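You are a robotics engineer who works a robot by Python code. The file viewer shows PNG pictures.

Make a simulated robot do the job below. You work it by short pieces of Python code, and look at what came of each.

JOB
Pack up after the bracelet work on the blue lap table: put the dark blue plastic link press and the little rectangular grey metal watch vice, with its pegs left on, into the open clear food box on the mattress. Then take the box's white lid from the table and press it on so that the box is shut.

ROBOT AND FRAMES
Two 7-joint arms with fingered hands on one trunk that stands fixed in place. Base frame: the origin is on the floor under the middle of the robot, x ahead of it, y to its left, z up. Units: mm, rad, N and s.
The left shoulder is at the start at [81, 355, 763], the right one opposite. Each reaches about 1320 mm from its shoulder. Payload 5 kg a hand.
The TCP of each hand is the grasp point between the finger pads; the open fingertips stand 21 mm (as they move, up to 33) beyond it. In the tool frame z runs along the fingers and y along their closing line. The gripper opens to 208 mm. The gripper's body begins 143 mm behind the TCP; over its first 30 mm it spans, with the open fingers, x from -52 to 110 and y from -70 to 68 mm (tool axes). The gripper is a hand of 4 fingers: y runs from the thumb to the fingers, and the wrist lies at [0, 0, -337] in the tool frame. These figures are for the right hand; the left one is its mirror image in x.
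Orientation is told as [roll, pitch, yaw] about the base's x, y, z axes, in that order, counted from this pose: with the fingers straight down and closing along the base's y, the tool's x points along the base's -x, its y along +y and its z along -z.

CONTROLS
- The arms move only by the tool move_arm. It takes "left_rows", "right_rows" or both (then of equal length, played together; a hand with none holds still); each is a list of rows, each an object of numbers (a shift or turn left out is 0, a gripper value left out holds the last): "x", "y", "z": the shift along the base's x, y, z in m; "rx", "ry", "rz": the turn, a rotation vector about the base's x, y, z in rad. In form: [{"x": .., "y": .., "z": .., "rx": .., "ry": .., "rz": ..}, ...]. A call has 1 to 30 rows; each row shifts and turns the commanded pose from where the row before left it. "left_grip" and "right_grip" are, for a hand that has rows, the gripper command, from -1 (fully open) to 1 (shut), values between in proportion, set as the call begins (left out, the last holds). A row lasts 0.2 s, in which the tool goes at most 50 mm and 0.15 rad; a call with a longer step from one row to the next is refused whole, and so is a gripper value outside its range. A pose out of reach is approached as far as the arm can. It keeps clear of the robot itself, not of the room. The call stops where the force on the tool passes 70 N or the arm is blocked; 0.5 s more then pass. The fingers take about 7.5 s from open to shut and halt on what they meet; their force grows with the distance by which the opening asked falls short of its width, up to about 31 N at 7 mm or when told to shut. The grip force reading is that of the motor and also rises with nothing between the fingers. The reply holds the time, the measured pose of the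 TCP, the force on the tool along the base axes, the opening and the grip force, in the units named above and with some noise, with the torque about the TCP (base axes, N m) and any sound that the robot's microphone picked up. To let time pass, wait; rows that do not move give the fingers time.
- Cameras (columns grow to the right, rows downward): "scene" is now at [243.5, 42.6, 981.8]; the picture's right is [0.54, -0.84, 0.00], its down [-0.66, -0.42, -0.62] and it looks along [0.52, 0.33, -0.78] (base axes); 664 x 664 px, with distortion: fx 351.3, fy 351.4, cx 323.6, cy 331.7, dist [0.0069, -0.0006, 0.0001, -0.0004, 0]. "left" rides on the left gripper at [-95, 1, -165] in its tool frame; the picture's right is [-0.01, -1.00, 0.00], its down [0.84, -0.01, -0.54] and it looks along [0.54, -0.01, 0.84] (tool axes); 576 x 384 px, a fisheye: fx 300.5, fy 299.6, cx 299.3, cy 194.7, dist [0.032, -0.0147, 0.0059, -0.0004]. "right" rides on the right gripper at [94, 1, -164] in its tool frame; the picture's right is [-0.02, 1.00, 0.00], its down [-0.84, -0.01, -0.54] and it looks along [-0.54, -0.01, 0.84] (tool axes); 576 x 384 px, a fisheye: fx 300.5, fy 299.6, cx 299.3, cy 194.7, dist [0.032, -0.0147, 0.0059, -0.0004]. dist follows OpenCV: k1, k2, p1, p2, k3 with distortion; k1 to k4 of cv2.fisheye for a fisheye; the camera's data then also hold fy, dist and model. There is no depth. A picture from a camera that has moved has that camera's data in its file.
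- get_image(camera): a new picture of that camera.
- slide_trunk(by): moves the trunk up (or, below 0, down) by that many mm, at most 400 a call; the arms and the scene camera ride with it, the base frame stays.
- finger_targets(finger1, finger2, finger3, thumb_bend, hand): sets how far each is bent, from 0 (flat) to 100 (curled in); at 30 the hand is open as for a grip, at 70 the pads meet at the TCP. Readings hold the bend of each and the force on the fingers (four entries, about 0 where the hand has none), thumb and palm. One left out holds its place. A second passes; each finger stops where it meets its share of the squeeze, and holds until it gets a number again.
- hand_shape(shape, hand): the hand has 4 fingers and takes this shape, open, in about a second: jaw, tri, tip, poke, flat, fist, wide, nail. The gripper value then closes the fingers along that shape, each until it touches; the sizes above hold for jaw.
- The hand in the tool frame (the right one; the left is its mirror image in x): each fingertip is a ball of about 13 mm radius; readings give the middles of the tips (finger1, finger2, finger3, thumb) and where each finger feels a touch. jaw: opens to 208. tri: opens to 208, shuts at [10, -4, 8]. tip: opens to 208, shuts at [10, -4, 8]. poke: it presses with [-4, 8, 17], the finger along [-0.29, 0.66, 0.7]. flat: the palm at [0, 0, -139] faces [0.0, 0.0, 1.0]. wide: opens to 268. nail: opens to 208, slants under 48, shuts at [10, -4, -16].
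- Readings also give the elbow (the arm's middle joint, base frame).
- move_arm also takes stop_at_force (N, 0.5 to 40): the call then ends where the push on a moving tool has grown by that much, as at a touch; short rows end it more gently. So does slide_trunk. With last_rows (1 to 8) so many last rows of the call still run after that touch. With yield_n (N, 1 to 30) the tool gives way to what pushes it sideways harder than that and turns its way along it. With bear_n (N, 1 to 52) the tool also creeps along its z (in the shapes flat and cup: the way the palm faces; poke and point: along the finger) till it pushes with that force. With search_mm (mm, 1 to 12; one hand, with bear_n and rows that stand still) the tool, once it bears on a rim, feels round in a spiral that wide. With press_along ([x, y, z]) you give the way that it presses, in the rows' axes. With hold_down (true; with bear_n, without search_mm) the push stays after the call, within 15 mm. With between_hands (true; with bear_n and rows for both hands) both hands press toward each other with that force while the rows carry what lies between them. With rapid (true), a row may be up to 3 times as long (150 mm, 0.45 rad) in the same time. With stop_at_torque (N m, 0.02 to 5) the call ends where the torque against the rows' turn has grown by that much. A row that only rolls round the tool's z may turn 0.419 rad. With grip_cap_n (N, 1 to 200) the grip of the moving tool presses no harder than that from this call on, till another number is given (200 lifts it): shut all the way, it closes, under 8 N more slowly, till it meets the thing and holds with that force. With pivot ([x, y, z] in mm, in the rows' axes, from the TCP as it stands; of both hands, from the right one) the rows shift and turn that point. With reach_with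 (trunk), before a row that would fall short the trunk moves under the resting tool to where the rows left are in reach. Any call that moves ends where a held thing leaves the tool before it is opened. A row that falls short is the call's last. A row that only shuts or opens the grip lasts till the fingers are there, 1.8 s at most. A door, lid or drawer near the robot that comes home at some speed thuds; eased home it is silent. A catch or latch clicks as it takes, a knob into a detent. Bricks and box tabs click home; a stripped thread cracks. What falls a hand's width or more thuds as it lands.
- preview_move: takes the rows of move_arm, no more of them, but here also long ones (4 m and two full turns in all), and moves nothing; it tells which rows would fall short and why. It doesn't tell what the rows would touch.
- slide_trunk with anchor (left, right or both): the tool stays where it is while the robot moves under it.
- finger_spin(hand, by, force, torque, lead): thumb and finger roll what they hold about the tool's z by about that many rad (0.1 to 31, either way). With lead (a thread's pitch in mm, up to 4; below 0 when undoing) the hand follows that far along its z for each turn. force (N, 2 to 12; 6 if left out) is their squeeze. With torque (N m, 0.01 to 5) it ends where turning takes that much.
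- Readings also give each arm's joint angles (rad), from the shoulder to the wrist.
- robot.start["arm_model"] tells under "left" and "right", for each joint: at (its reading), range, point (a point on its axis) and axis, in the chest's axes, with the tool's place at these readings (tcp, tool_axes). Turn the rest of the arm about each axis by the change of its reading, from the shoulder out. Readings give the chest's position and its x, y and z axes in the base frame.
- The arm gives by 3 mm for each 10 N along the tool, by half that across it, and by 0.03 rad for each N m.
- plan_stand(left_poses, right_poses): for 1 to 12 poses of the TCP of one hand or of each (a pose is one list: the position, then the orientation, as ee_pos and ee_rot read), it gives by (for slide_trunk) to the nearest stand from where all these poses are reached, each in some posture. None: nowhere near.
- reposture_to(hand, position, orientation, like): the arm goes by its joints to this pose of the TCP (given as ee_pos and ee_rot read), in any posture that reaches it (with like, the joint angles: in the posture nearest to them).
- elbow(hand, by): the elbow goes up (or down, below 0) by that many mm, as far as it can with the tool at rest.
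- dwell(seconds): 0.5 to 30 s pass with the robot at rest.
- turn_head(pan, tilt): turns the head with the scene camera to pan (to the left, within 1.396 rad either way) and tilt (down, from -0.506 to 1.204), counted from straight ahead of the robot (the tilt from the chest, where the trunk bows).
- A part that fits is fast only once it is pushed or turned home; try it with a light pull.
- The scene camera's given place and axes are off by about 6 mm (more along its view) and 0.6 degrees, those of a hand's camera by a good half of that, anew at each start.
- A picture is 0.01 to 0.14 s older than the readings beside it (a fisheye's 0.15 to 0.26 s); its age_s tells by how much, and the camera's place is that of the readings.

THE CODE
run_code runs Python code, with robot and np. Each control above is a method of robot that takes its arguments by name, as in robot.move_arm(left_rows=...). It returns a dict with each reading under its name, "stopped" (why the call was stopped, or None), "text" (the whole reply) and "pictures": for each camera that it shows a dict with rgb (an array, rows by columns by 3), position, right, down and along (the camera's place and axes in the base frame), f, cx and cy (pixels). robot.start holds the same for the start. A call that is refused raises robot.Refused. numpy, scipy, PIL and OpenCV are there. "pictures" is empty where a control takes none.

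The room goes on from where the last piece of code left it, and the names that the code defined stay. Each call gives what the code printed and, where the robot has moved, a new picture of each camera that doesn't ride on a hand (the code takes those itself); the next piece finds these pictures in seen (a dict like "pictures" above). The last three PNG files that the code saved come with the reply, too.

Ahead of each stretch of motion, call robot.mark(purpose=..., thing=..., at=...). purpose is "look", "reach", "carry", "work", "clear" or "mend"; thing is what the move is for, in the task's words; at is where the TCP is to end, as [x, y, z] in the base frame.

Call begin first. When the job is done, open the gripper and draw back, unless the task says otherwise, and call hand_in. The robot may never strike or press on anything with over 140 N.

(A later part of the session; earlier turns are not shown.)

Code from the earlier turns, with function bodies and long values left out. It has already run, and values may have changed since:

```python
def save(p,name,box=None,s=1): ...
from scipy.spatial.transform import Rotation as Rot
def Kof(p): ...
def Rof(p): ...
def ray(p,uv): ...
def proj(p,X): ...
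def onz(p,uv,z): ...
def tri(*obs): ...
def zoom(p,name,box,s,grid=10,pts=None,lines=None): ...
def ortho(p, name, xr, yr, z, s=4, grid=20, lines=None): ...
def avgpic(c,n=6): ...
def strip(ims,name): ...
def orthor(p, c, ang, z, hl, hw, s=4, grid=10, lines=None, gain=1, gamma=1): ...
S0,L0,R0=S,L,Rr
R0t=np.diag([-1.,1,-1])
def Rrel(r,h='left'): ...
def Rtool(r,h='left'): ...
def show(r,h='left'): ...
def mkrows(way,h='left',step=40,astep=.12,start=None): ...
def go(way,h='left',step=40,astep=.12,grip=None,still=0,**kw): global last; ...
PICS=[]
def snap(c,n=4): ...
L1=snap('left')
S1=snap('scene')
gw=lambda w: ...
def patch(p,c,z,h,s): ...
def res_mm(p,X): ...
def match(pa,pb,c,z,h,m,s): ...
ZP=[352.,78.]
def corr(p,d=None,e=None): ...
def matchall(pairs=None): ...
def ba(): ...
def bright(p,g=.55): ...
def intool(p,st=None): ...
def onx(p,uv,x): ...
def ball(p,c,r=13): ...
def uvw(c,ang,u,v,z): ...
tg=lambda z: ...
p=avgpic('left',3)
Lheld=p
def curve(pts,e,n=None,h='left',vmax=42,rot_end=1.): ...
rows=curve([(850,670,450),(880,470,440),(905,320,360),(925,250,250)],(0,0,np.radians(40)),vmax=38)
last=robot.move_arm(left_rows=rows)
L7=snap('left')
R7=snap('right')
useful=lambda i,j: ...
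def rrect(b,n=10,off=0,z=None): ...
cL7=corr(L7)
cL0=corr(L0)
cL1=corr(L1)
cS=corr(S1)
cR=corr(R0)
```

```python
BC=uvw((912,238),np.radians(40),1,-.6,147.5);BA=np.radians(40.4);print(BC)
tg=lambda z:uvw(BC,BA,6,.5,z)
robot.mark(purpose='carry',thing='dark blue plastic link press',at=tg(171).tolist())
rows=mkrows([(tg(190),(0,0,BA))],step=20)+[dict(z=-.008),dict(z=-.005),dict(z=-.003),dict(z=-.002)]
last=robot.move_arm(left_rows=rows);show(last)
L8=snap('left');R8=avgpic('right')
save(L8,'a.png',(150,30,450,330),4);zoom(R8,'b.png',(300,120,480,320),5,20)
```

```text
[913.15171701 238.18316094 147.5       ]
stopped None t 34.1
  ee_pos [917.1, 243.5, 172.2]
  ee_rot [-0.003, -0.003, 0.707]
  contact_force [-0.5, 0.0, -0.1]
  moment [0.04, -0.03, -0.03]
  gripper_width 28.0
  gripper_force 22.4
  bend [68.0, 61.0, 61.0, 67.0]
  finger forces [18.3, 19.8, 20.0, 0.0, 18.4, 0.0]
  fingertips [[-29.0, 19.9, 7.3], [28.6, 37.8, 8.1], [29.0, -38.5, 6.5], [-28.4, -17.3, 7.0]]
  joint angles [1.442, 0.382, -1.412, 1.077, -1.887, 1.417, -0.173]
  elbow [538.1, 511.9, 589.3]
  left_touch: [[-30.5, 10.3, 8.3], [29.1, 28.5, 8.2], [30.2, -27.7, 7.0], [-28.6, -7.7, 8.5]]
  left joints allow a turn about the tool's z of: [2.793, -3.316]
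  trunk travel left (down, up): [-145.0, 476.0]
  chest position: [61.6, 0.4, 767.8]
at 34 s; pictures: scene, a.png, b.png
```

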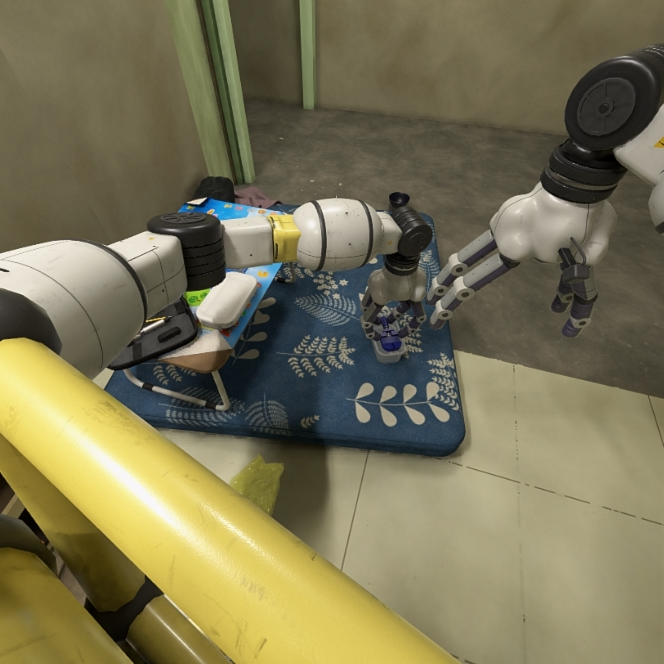

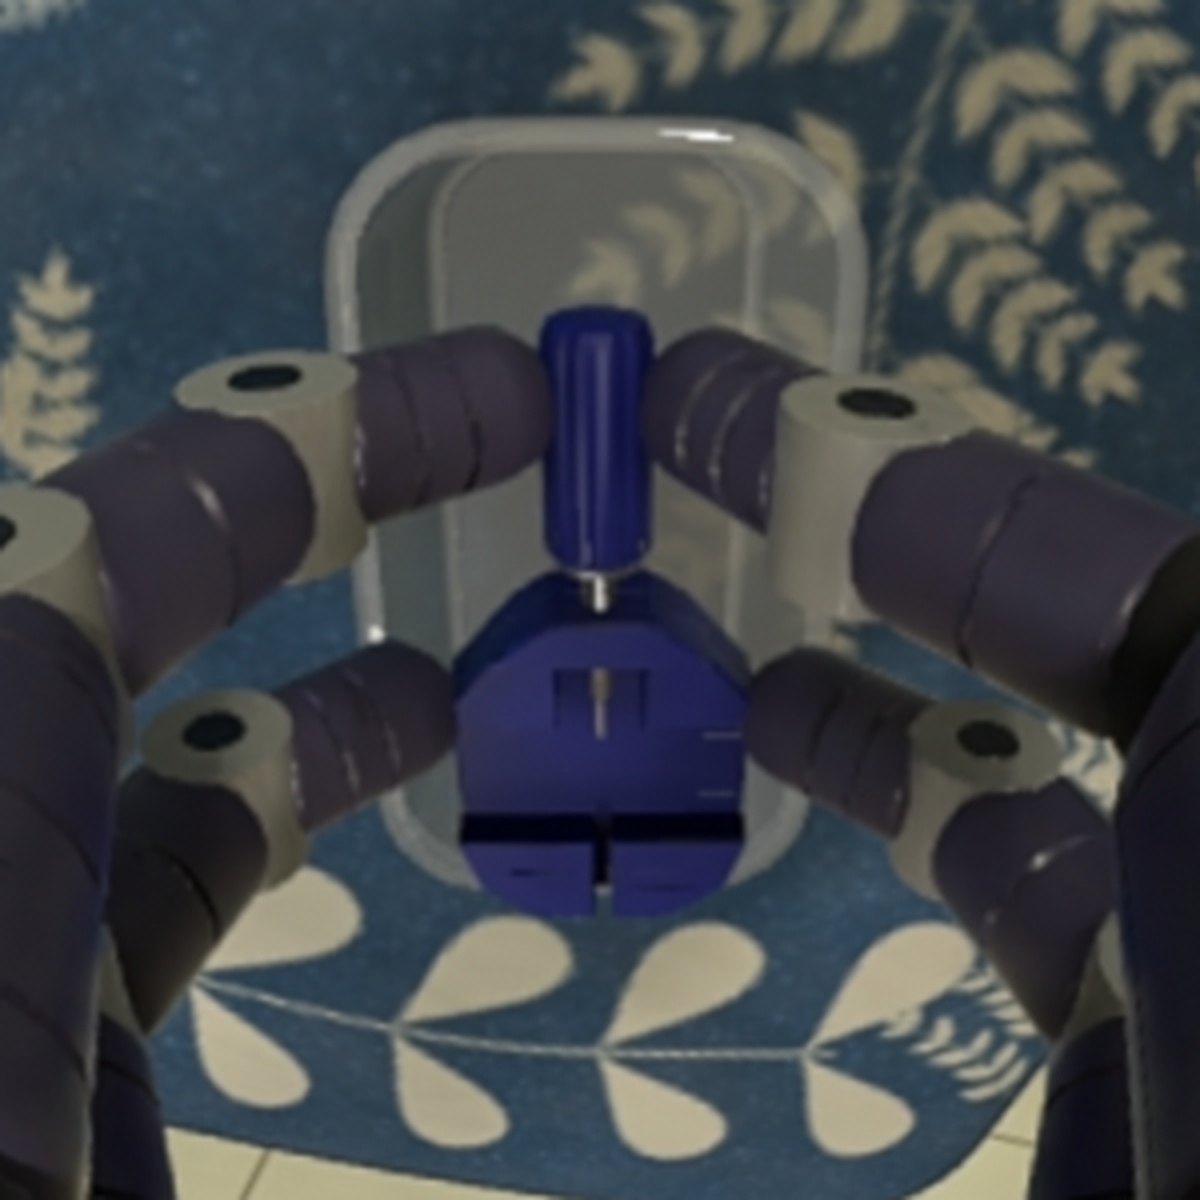

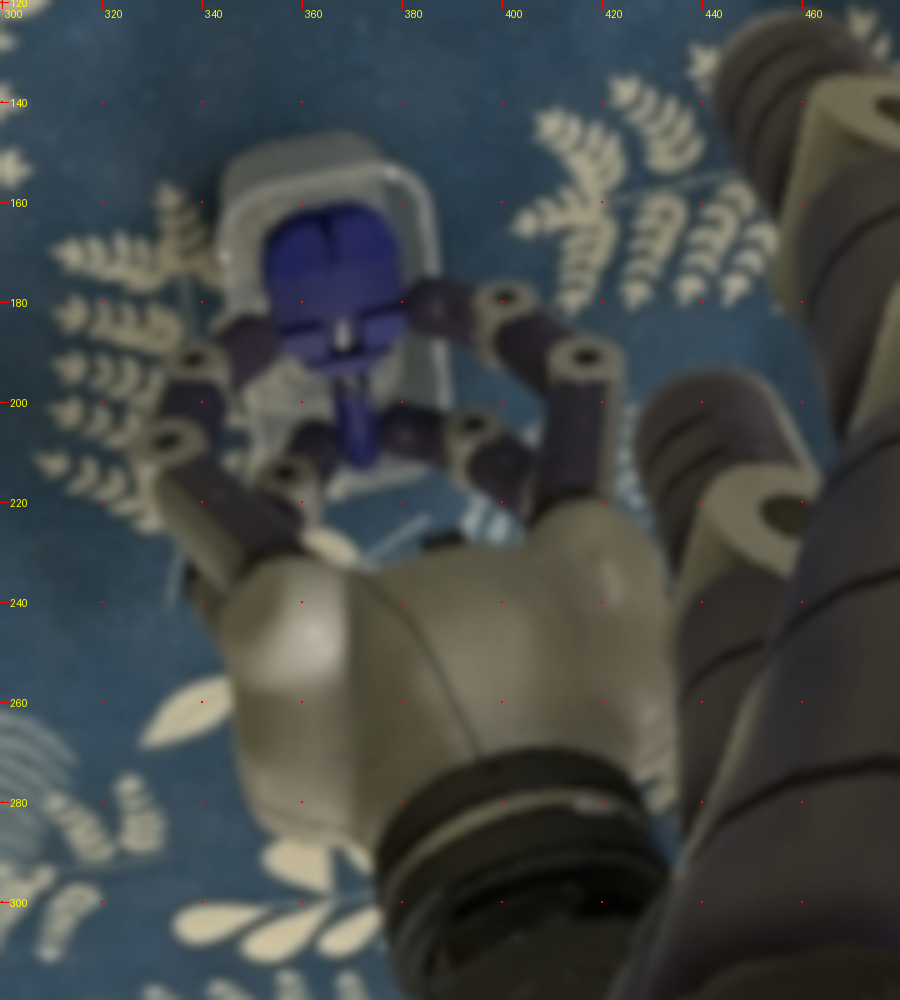

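```python
matchall(useful);ba()
cL8=corr(L8);cL7=corr(L7)
strip([orthor(p,BC,BA,z,100,55,4,gamma=.7) for p,z in ((cL7,147),(cL8,147),(cL8,165))],'a.png')
```

```text
scene [ 2.1683e+00 -1.7863e+00 -7.5203e+00 -6.9000e-03 -1.5000e-03  1.0000e-03]
 left [ 2.6941e+00 -1.1918e+00 -4.5624e+00  3.8000e-03 -1.6000e-03 -2.6000e-03]
 right [ 1.4095e+00 -5.8910e-01 -9.3225e+00 -2.0000e-03 -2.6000e-03 -3.0000e-03]
planes [np.float64(358.96505473566555), np.float64(86.86403836611024)] [0.65346431 0.74649915]
0 scene [ 0.0597 -0.009  -0.0331 -0.0001  0.      0.0001]
1 left [-1.7759e+00 -2.3670e-01 -8.7860e-01 -1.0000e-03  2.4000e-03 -1.1000e-03]
2 right [ 0.1268 -0.053  -0.274  -0.0003 -0.0004 -0.0004]
3 left [ 2.9077e+00  1.3594e+00  1.5192e+00  1.6000e-03  2.8000e-03 -3.9000e-03]
4 scene [ 0.011  -0.0197  0.015  -0.0002 -0.0001 -0.0001]
5 left [ 5.8430e-01 -3.1390e-01  1.3038e+00 -2.3000e-03 -7.0000e-04  4.0000e-04]
6 scene [ 0.0161 -0.0428 -0.0571 -0.0001 -0.      0.    ]
7 left [-2.0720e-01 -1.2840e+00 -1.0192e+00  5.9000e-03 -3.8000e-03 -1.0000e-03]
8 scene [-0. -0. -0.  0.  0.  0.]
9 left [-4.7630e-01  2.5040e-01  1.3745e+00 -9.0000e-04 -3.0000e-04  4.0000e-04]
10 left [-1.2531e+00 -8.8690e-01  1.3804e+00 -4.0000e-03  2.0000e-04  0.0000e+00]
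11 left [ 4.640e-01  5.083e-01 -2.636e+00 -1.000e-03  5.000e-04 -2.000e-04]
12 left [-3.987e-01  3.500e-02 -3.877e-01  2.400e-03 -3.000e-04  7.100e-03]
13 scene [ 0. -0.  0.  0.  0. -0.]
14 right [ 0.  0.  0. -0.  0.  0.]
15 left [ 3.976e-01  4.613e-01 -7.905e-01 -3.000e-04 -1.000e-03 -2.100e-03]
at 34 s; pictures: a.png
```

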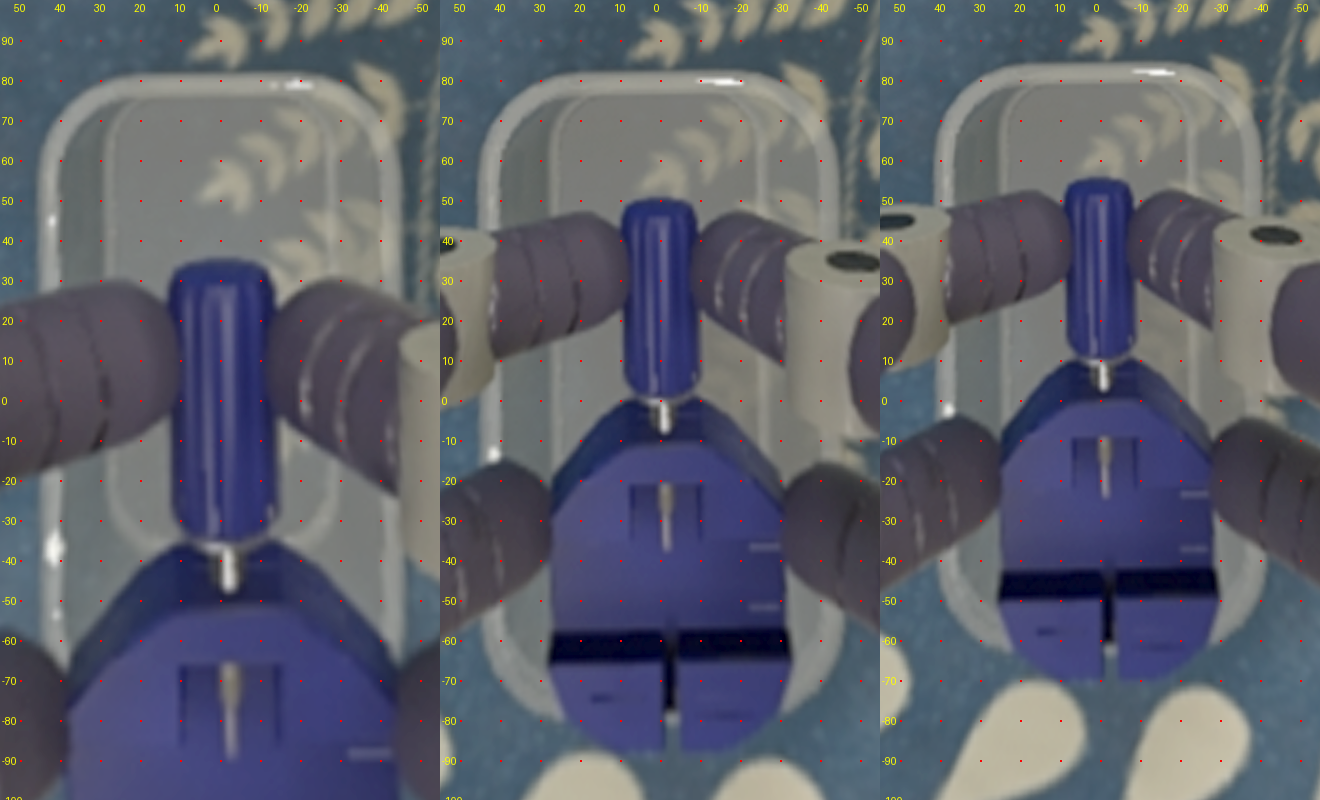

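```python
last=robot.finger_targets(finger2=58,finger3=58,hand='left');show(last)
p=avgpic('left',2);q=avgpic('right',2)
save(p,'a.png',(150,30,450,330),3);zoom(q,'b.png',(300,120,480,320),4,20)
```

```text
stopped None t 35.0
  ee_pos [917.5, 244.5, 171.9]
  ee_rot [-0.001, -0.003, 0.709]
  contact_force [-0.7, 0.2, 0.2]
  moment [0.08, 0.08, 0.05]
  gripper_width 22.6
  gripper_force 13.2
  bend [66.0, 56.0, 57.0, 68.0]
  finger forces [12.6, 1.6, 0.0, 0.0, 12.4, 0.1]
  fingertips [[-28.6, 23.8, 9.2], [28.9, 50.5, 7.5], [29.2, -46.7, 6.9], [-28.3, -13.6, 6.6]]
  joint angles [1.442, 0.382, -1.412, 1.077, -1.887, 1.417, -0.173]
  elbow [538.1, 511.9, 589.3]
  left_mean force: [0.31, -0.34, 0.06]
  left_touch: [[-30.9, 13.5, 10.5], [22.3, 49.0, 22.3], -, [-29.5, -4.2, 7.3]]
  right_mean force: [0.02, 0.17, 0.06]
  trunk travel left (down, up): [-145.0, 476.0]
  chest position: [61.5, 0.4, 767.9]
at 35 s; pictures: scene, a.png, b.png
```

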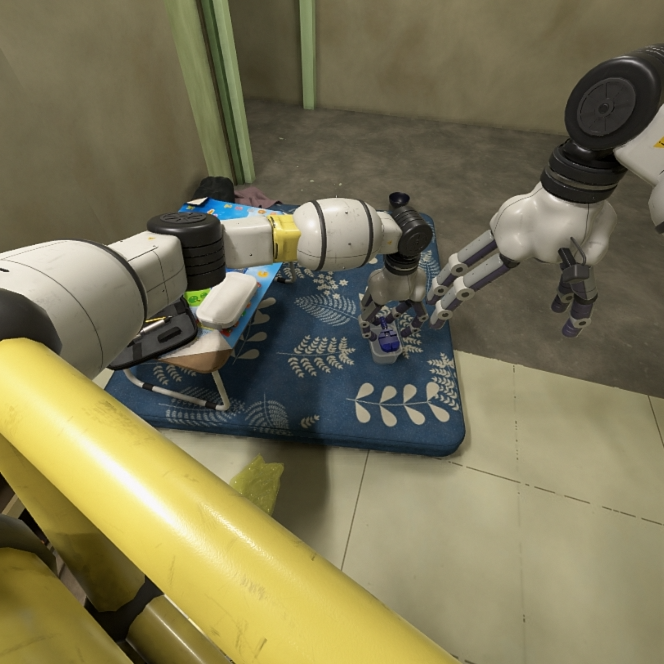

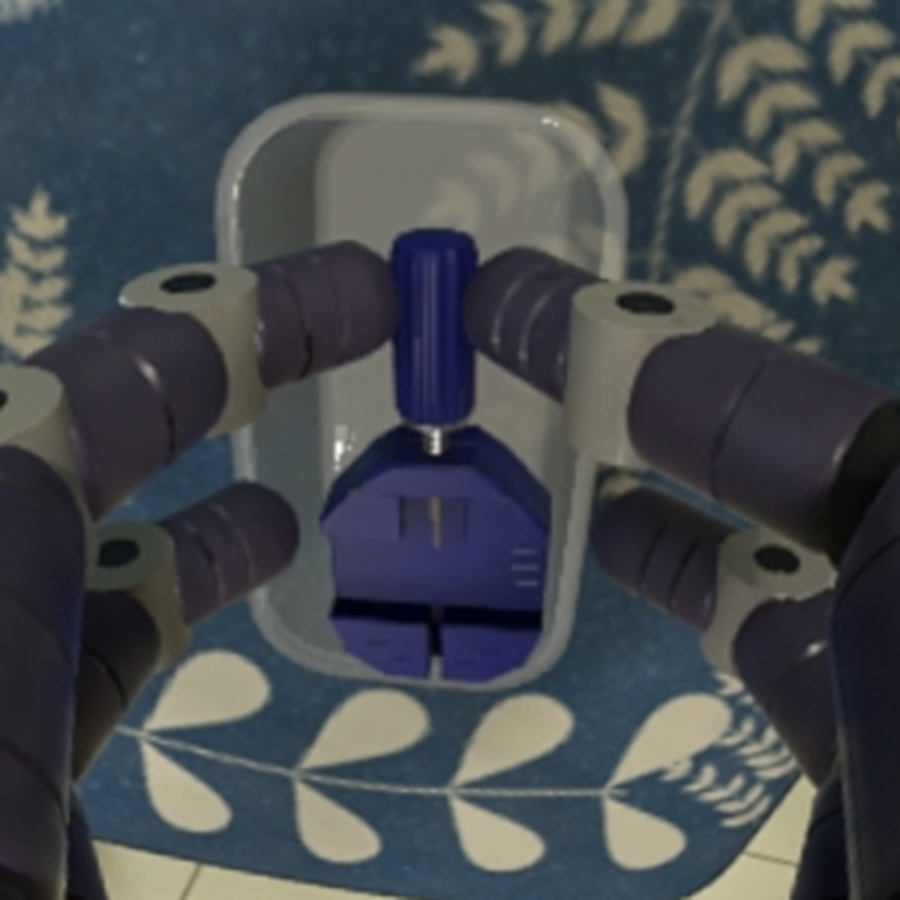

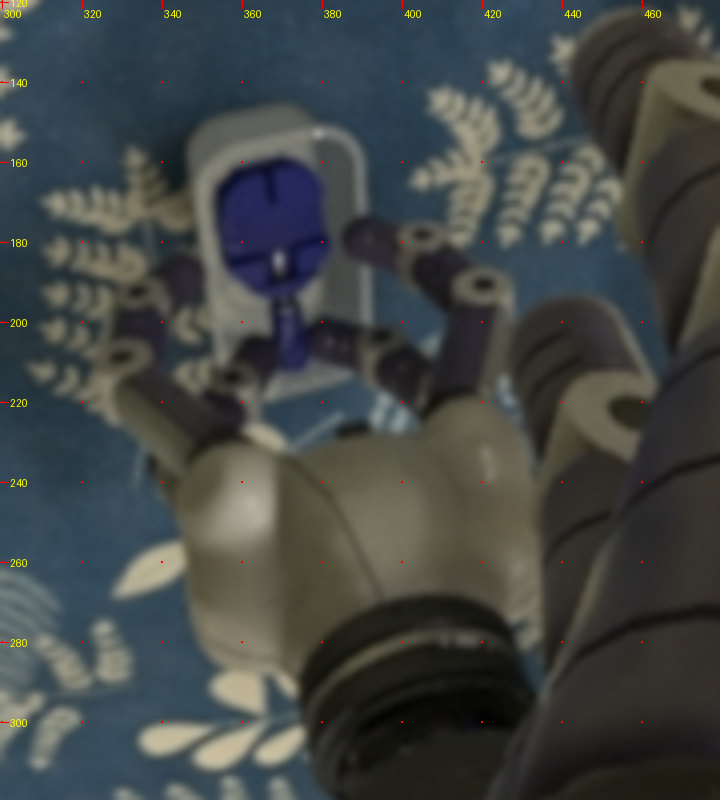

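```python
p=avgpic('left',3);q=avgpic('right',3);s=avgpic('scene',3)
zoom(bright(p,.7),'a.png',(170,40,430,300),4,20);zoom(bright(q,.7),'b.png',(320,130,430,240),8,20);zoom(bright(s,.7),'c.png',(345,285,435,375),10,20)
print(robot.preview_move(left_rows=[{}])['text'])
```

```text
every row is in reach
left fingertips at the last pose, as now bent (base frame): [[924.0, 281.0, 163.0], [863.0, 263.0, 165.0], [926.0, 189.0, 165.0], [948.0, 253.0, 166.0]]
at 35 s; pictures: scene, a.png, b.png, c.png
```

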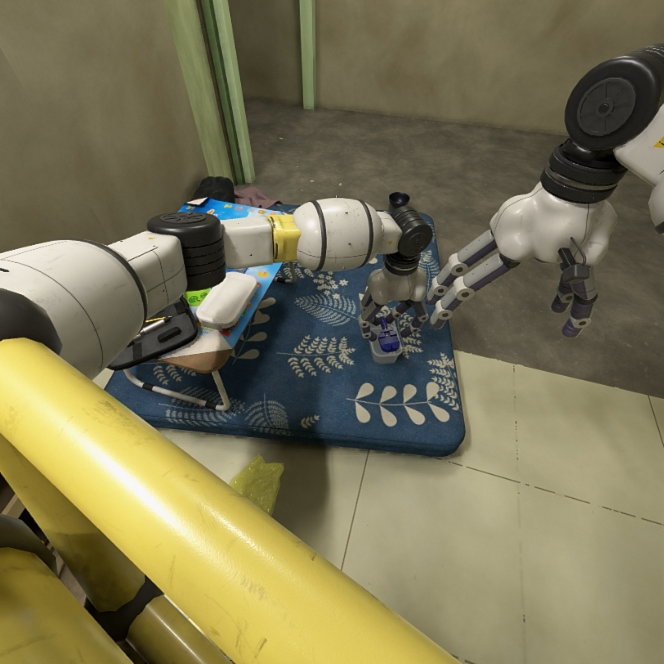

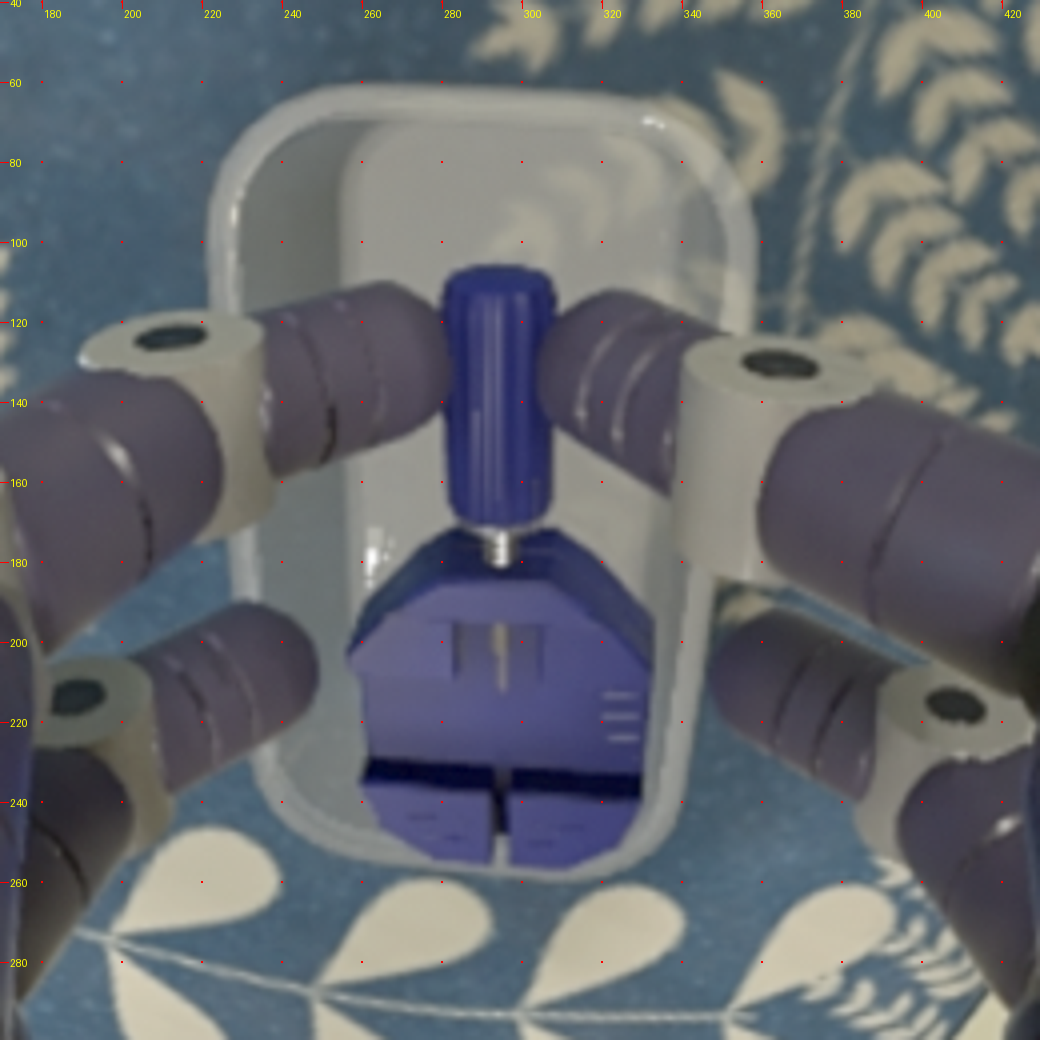

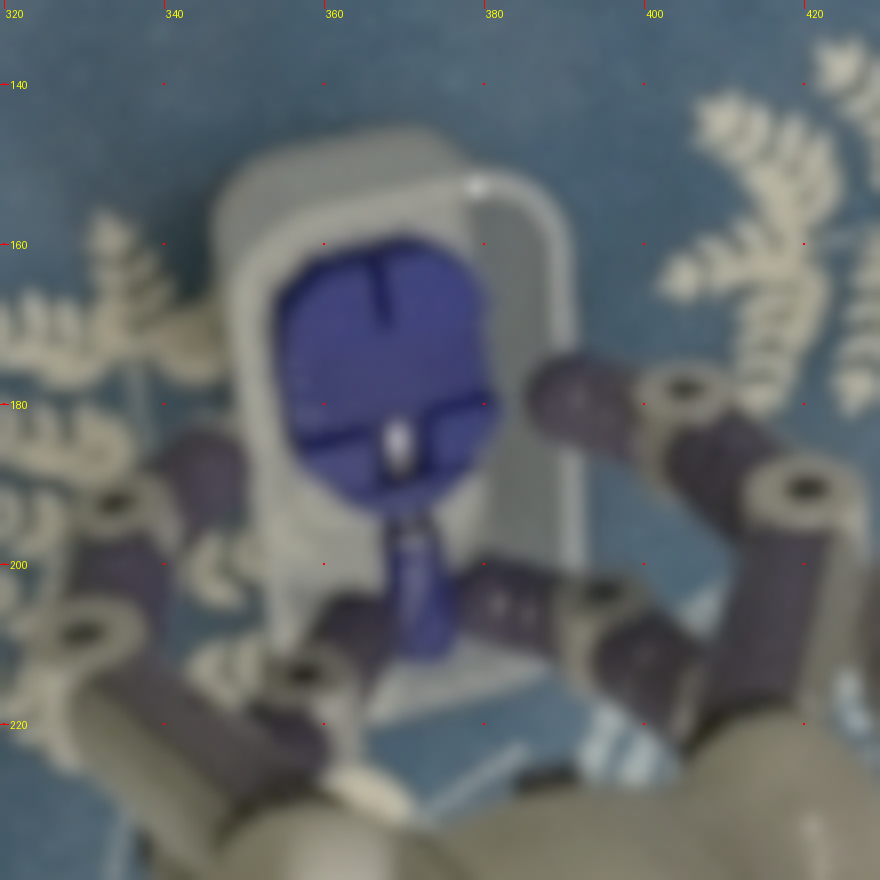

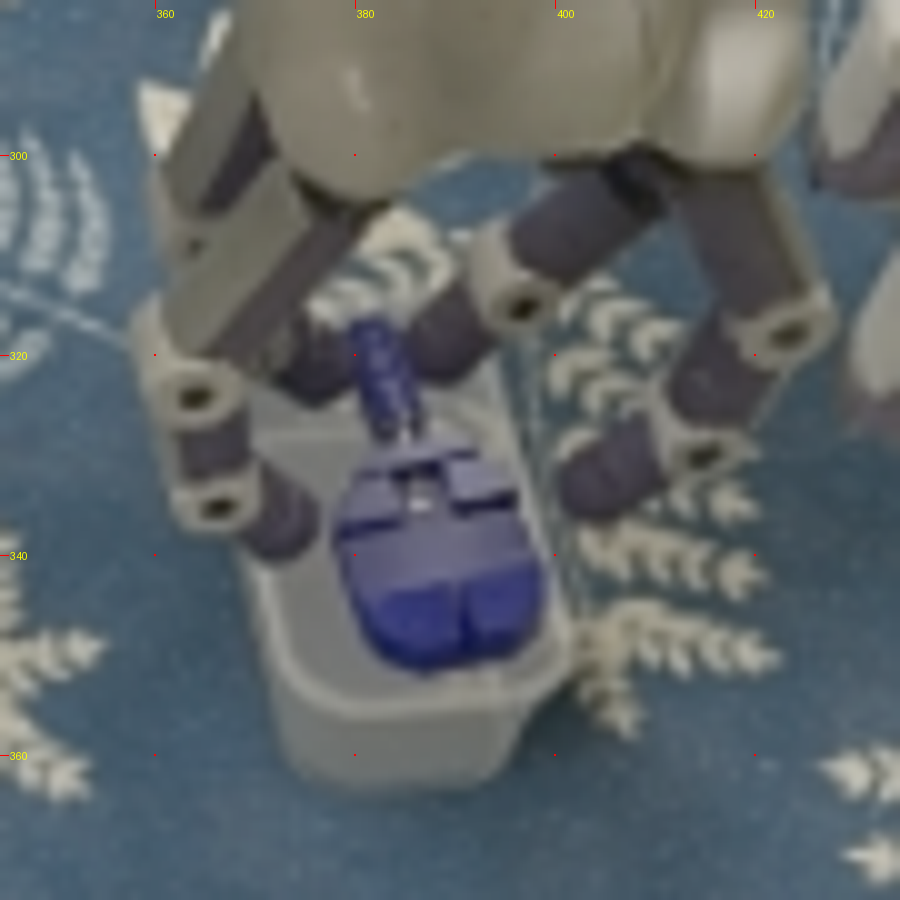

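```python
p0=np.array(last['left_ee_pos']);t=uvw(p0,BA,0,-3,p0[2]+7)
robot.mark(purpose='mend',thing='open clear food box',at=t.tolist())
go([(t,None)],step=2.6)
p=avgpic('left',3);q=avgpic('right',3);s=avgpic('scene',3)
zoom(bright(p,.7),'a.png',(170,40,430,300),4,20);zoom(bright(q,.7),'b.png',(320,130,430,240),8,20);zoom(bright(s,.7),'c.png',(345,285,435,375),10,20)
```

```text
stopped None t 36.1
  ee_pos [919.4, 242.6, 179.9]
  ee_rot [-0.005, -0.005, 0.707]
  contact_force [0.4, 0.7, -1.4]
  moment [0.03, -0.02, 0.01]
  gripper_width 22.6
  gripper_force 12.2
  bend [66.0, 58.0, 58.0, 68.0]
  finger forces [12.4, 0.0, 0.1, 0.0, 12.6, 0.0]
  fingertips [[-28.6, 23.8, 9.2], [28.7, 44.2, 7.1], [29.4, -45.4, 6.8], [-28.3, -13.6, 6.6]]
  joint angles [1.449, 0.38, -1.41, 1.077, -1.885, 1.424, -0.171]
  elbow [537.5, 511.6, 595.6]
  left_touch: [[-30.5, 14.3, 10.9], -, -, [-28.5, -4.5, 7.9]]
  left joints allow a turn about the tool's z of: [2.793, -3.316]
  trunk travel left (down, up): [-145.0, 476.0]
  chest position: [61.5, 0.4, 767.9]
at 36 s; pictures: scene, a.png, b.png, c.png
```

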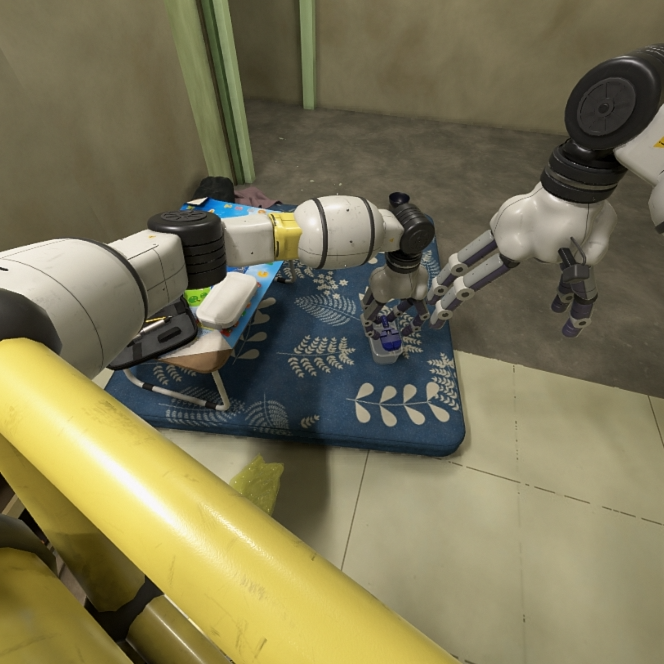

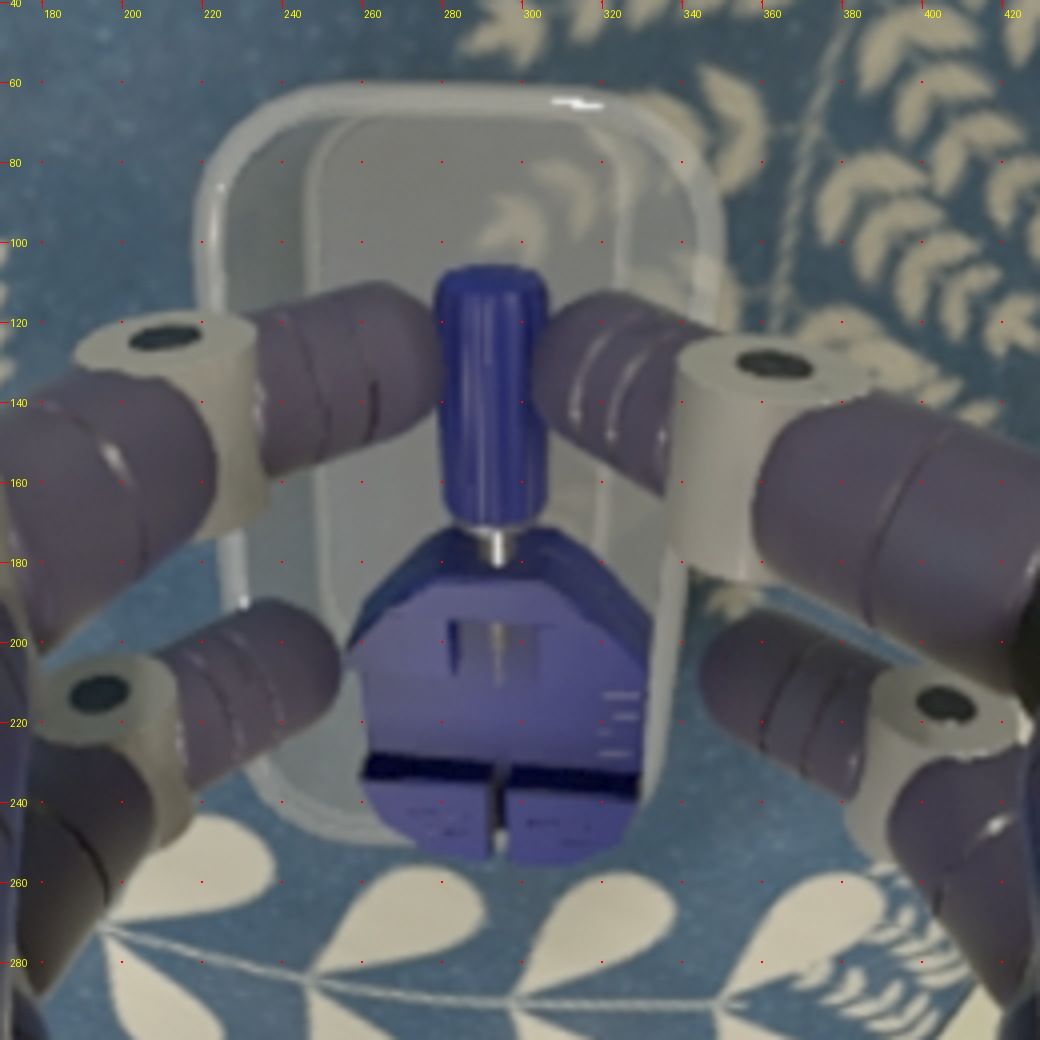

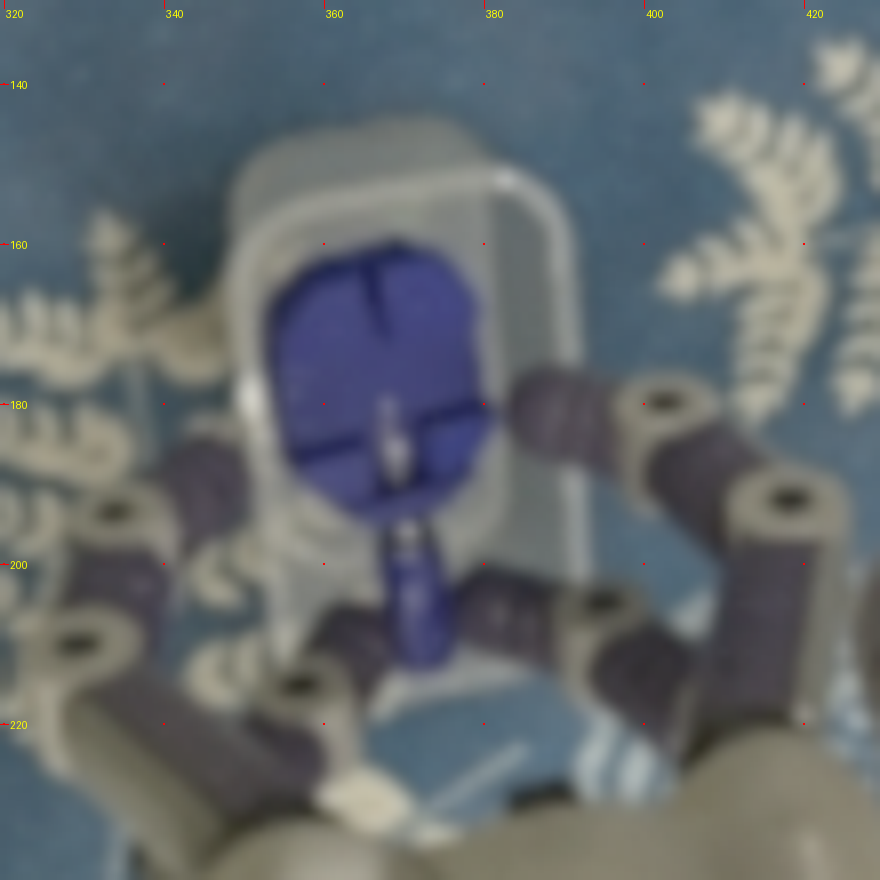

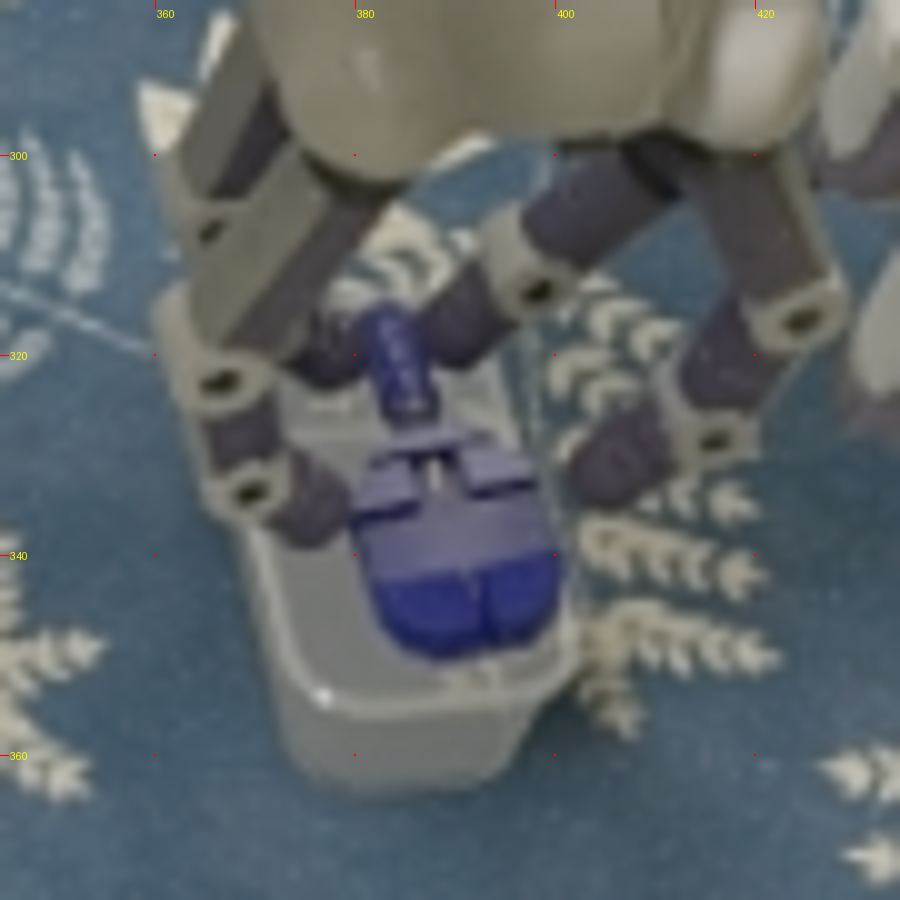

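```python
L9=snap('left')
def quiet(f,*a):
    import io,contextlib
    b=io.StringIO()
    with contextlib.redirect_stdout(b): f(*a)
    ls=b.getvalue().split('\n');print('\n'.join([l for l in ls if l.startswith((' left','planes'))]+ls[-3:]))
matchall(useful);quiet(ba)
cL9=corr(L9)
BC2=uvw(BC,BA,0,9,148);BA2=BA-np.radians(2);print(BC2)
strip([orthor(p,BC2,BA2,z,100,55,4,gamma=.7) for p,z in ((cL9,147),(cL9,170))],'a.png')
```

```text
left [ 2.5233e+00 -1.1247e+00 -4.0106e+00  3.9000e-03 -1.7000e-03 -3.1000e-03]
planes [np.float64(359.00064554980287), np.float64(87.39293925462408)] [0.65325647 0.7310647 ]
15 left [ 2.6840e-01  7.7210e-01 -1.3402e+00 -1.0000e-04 -6.0000e-04 -1.6000e-03]
16 left [-2.2780e-01 -1.5229e+00  2.0078e+00 -1.6000e-03  5.0000e-04 -2.2000e-03]

[907.3186379  245.03700571 148.        ]
at 36 s; pictures: a.png
```

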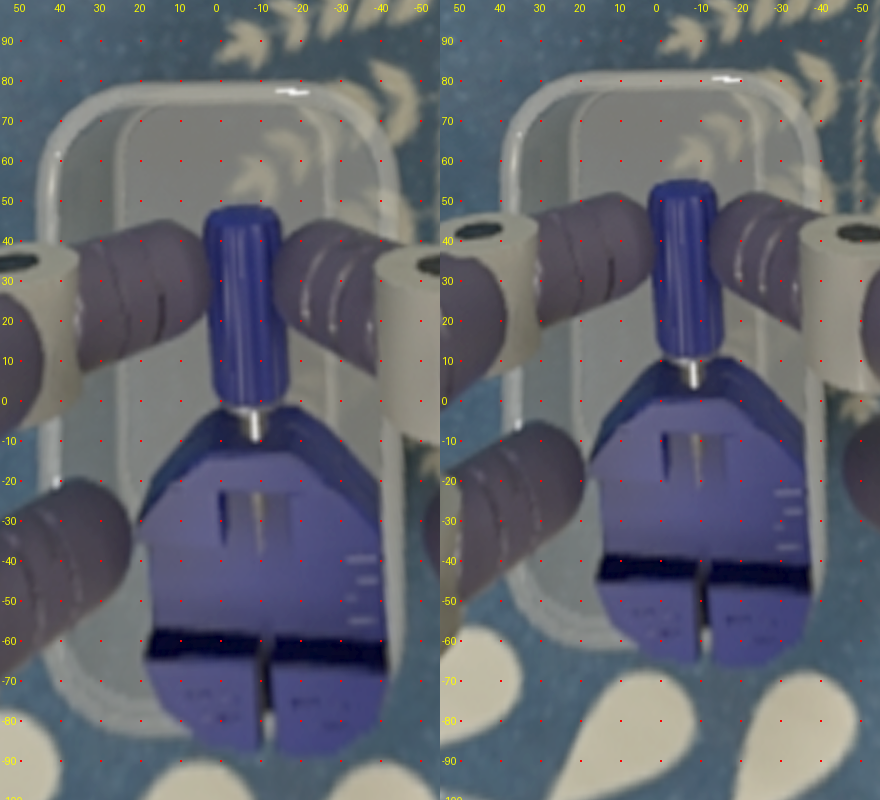

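```python
BC2=uvw(BC2,BA2,-2,0,148);BA2=np.radians(38.7)
th=np.radians(20)
Rn=Rot.from_euler('xyz',[0,-th,BA2+np.radians(-.5)])
Rt=Rn.as_matrix()@R0t
pinch=np.array([-28.5,5,8.5])
tcp=uvw(BC2,BA2,38,0,157)-Rt@pinch
print(tcp,'nose',tcp+Rt@np.array([75.5,3,24]),'wrist',tcp+Rt@np.array([0,0,-337]))
robot.mark(purpose='carry',thing='dark blue plastic link press',at=tcp.tolist())
rows=curve([tcp],Rn,n=8)
print(robot.preview_move(left_rows=rows)['text'])
last=robot.finger_targets(finger2=47,finger3=50,hand='left');show(last)
p=avgpic('left',2);zoom(bright(p,.7),'a.png',(150,40,450,300),3,20)
```

```text
[915.16880608 245.26508407 155.23981319] nose [864.01024796 208.82475749 106.86466947] wrist [824.59032108 173.98684493 471.9162264 ]
every row is in reach
left fingertips at the last pose, as now bent (base frame): [[924.0, 282.0, 156.0], [869.0, 263.0, 137.0], [923.0, 193.0, 138.0], [946.0, 252.0, 159.0]]
stopped None t 37.2
  ee_pos [919.3, 242.6, 179.4]
  ee_rot [-0.005, -0.003, 0.707]
  contact_force [0.5, 0.8, -0.7]
  moment [0.04, 0.01, -0.02]
  gripper_width 22.6
  gripper_force 12.2
  bend [65.0, 48.0, 50.0, 68.0]
  finger forces [12.4, 0.1, 0.0, 0.0, 12.8, 0.1]
  fingertips [[-28.6, 23.8, 9.2], [29.0, 69.2, 9.2], [28.6, -65.1, 8.4], [-28.3, -13.6, 6.6]]
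  joint angles [1.449, 0.379, -1.41, 1.077, -1.885, 1.424, -0.171]
  elbow [534.7, 509.5, 593.4]
  left_mean force: [-0.06, -0.01, -0.55]
  left_touch: [[-30.8, 14.6, 10.9], -, -, [-29.6, -2.8, 8.1]]
  right_mean force: [0.19, -0.07, 0.02]
  trunk travel left (down, up): [-145.0, 476.0]
  chest position: [61.6, 0.4, 767.9]
at 37 s; pictures: scene, a.png
```

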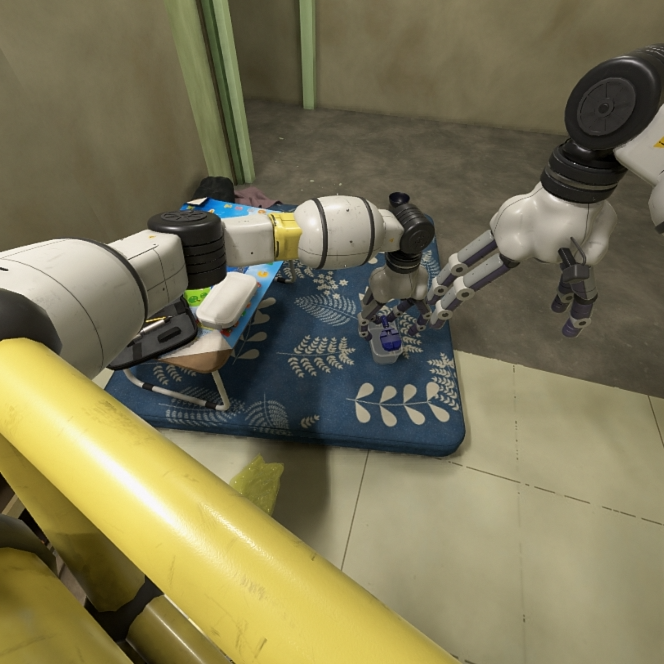

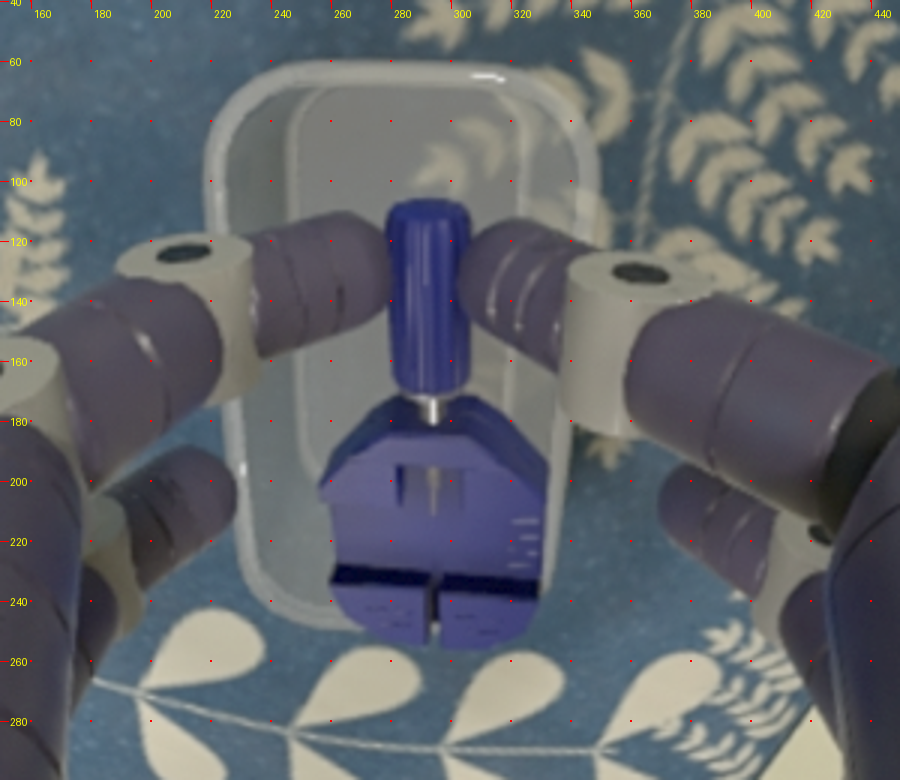

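```python
R1=Rot.from_euler('xyz',[0,-np.radians(3),BA2-np.radians(.5)])
t1=uvw(BC2,BA2,38,0,171)-R1.as_matrix()@R0t@pinch
go([(t1,R1),(tcp,Rn)],step=4,astep=.05)
p=avgpic('left',3);q=avgpic('right',3);s=avgpic('scene',3)
zoom(bright(p,.7),'a.png',(150,20,450,300),4,20);save(q,'b.png',None,2);zoom(bright(s,.7),'c.png',(345,285,455,395),8,20)
```

```text
stopped None t 39.2
  ee_pos [914.9, 243.4, 154.9]
  ee_rot [0.008, -0.347, 0.669]
  contact_force [-0.6, 0.3, -1.1]
  moment [0.0, -0.01, -0.05]
  gripper_width 22.6
  gripper_force 12.6
  bend [65.0, 48.0, 50.0, 68.0]
  finger forces [12.4, 0.0, 0.0, 0.0, 12.8, 0.1]
  fingertips [[-28.6, 23.8, 9.2], [29.0, 69.2, 9.2], [28.6, -65.1, 8.4], [-28.3, -13.6, 6.6]]
  joint angles [1.438, 0.401, -1.564, 1.314, -2.229, 1.386, 0.117]
  elbow [532.7, 519.3, 587.0]
  left_touch: [[-30.1, 13.6, 10.9], -, -, [-28.6, -4.5, 8.8]]
  left joints allow a turn about the tool's z of: [3.316, -3.316]
  trunk travel left (down, up): [-145.0, 476.0]
  chest position: [61.5, 0.4, 767.9]
at 39 s; pictures: scene, a.png, b.png, c.png
```

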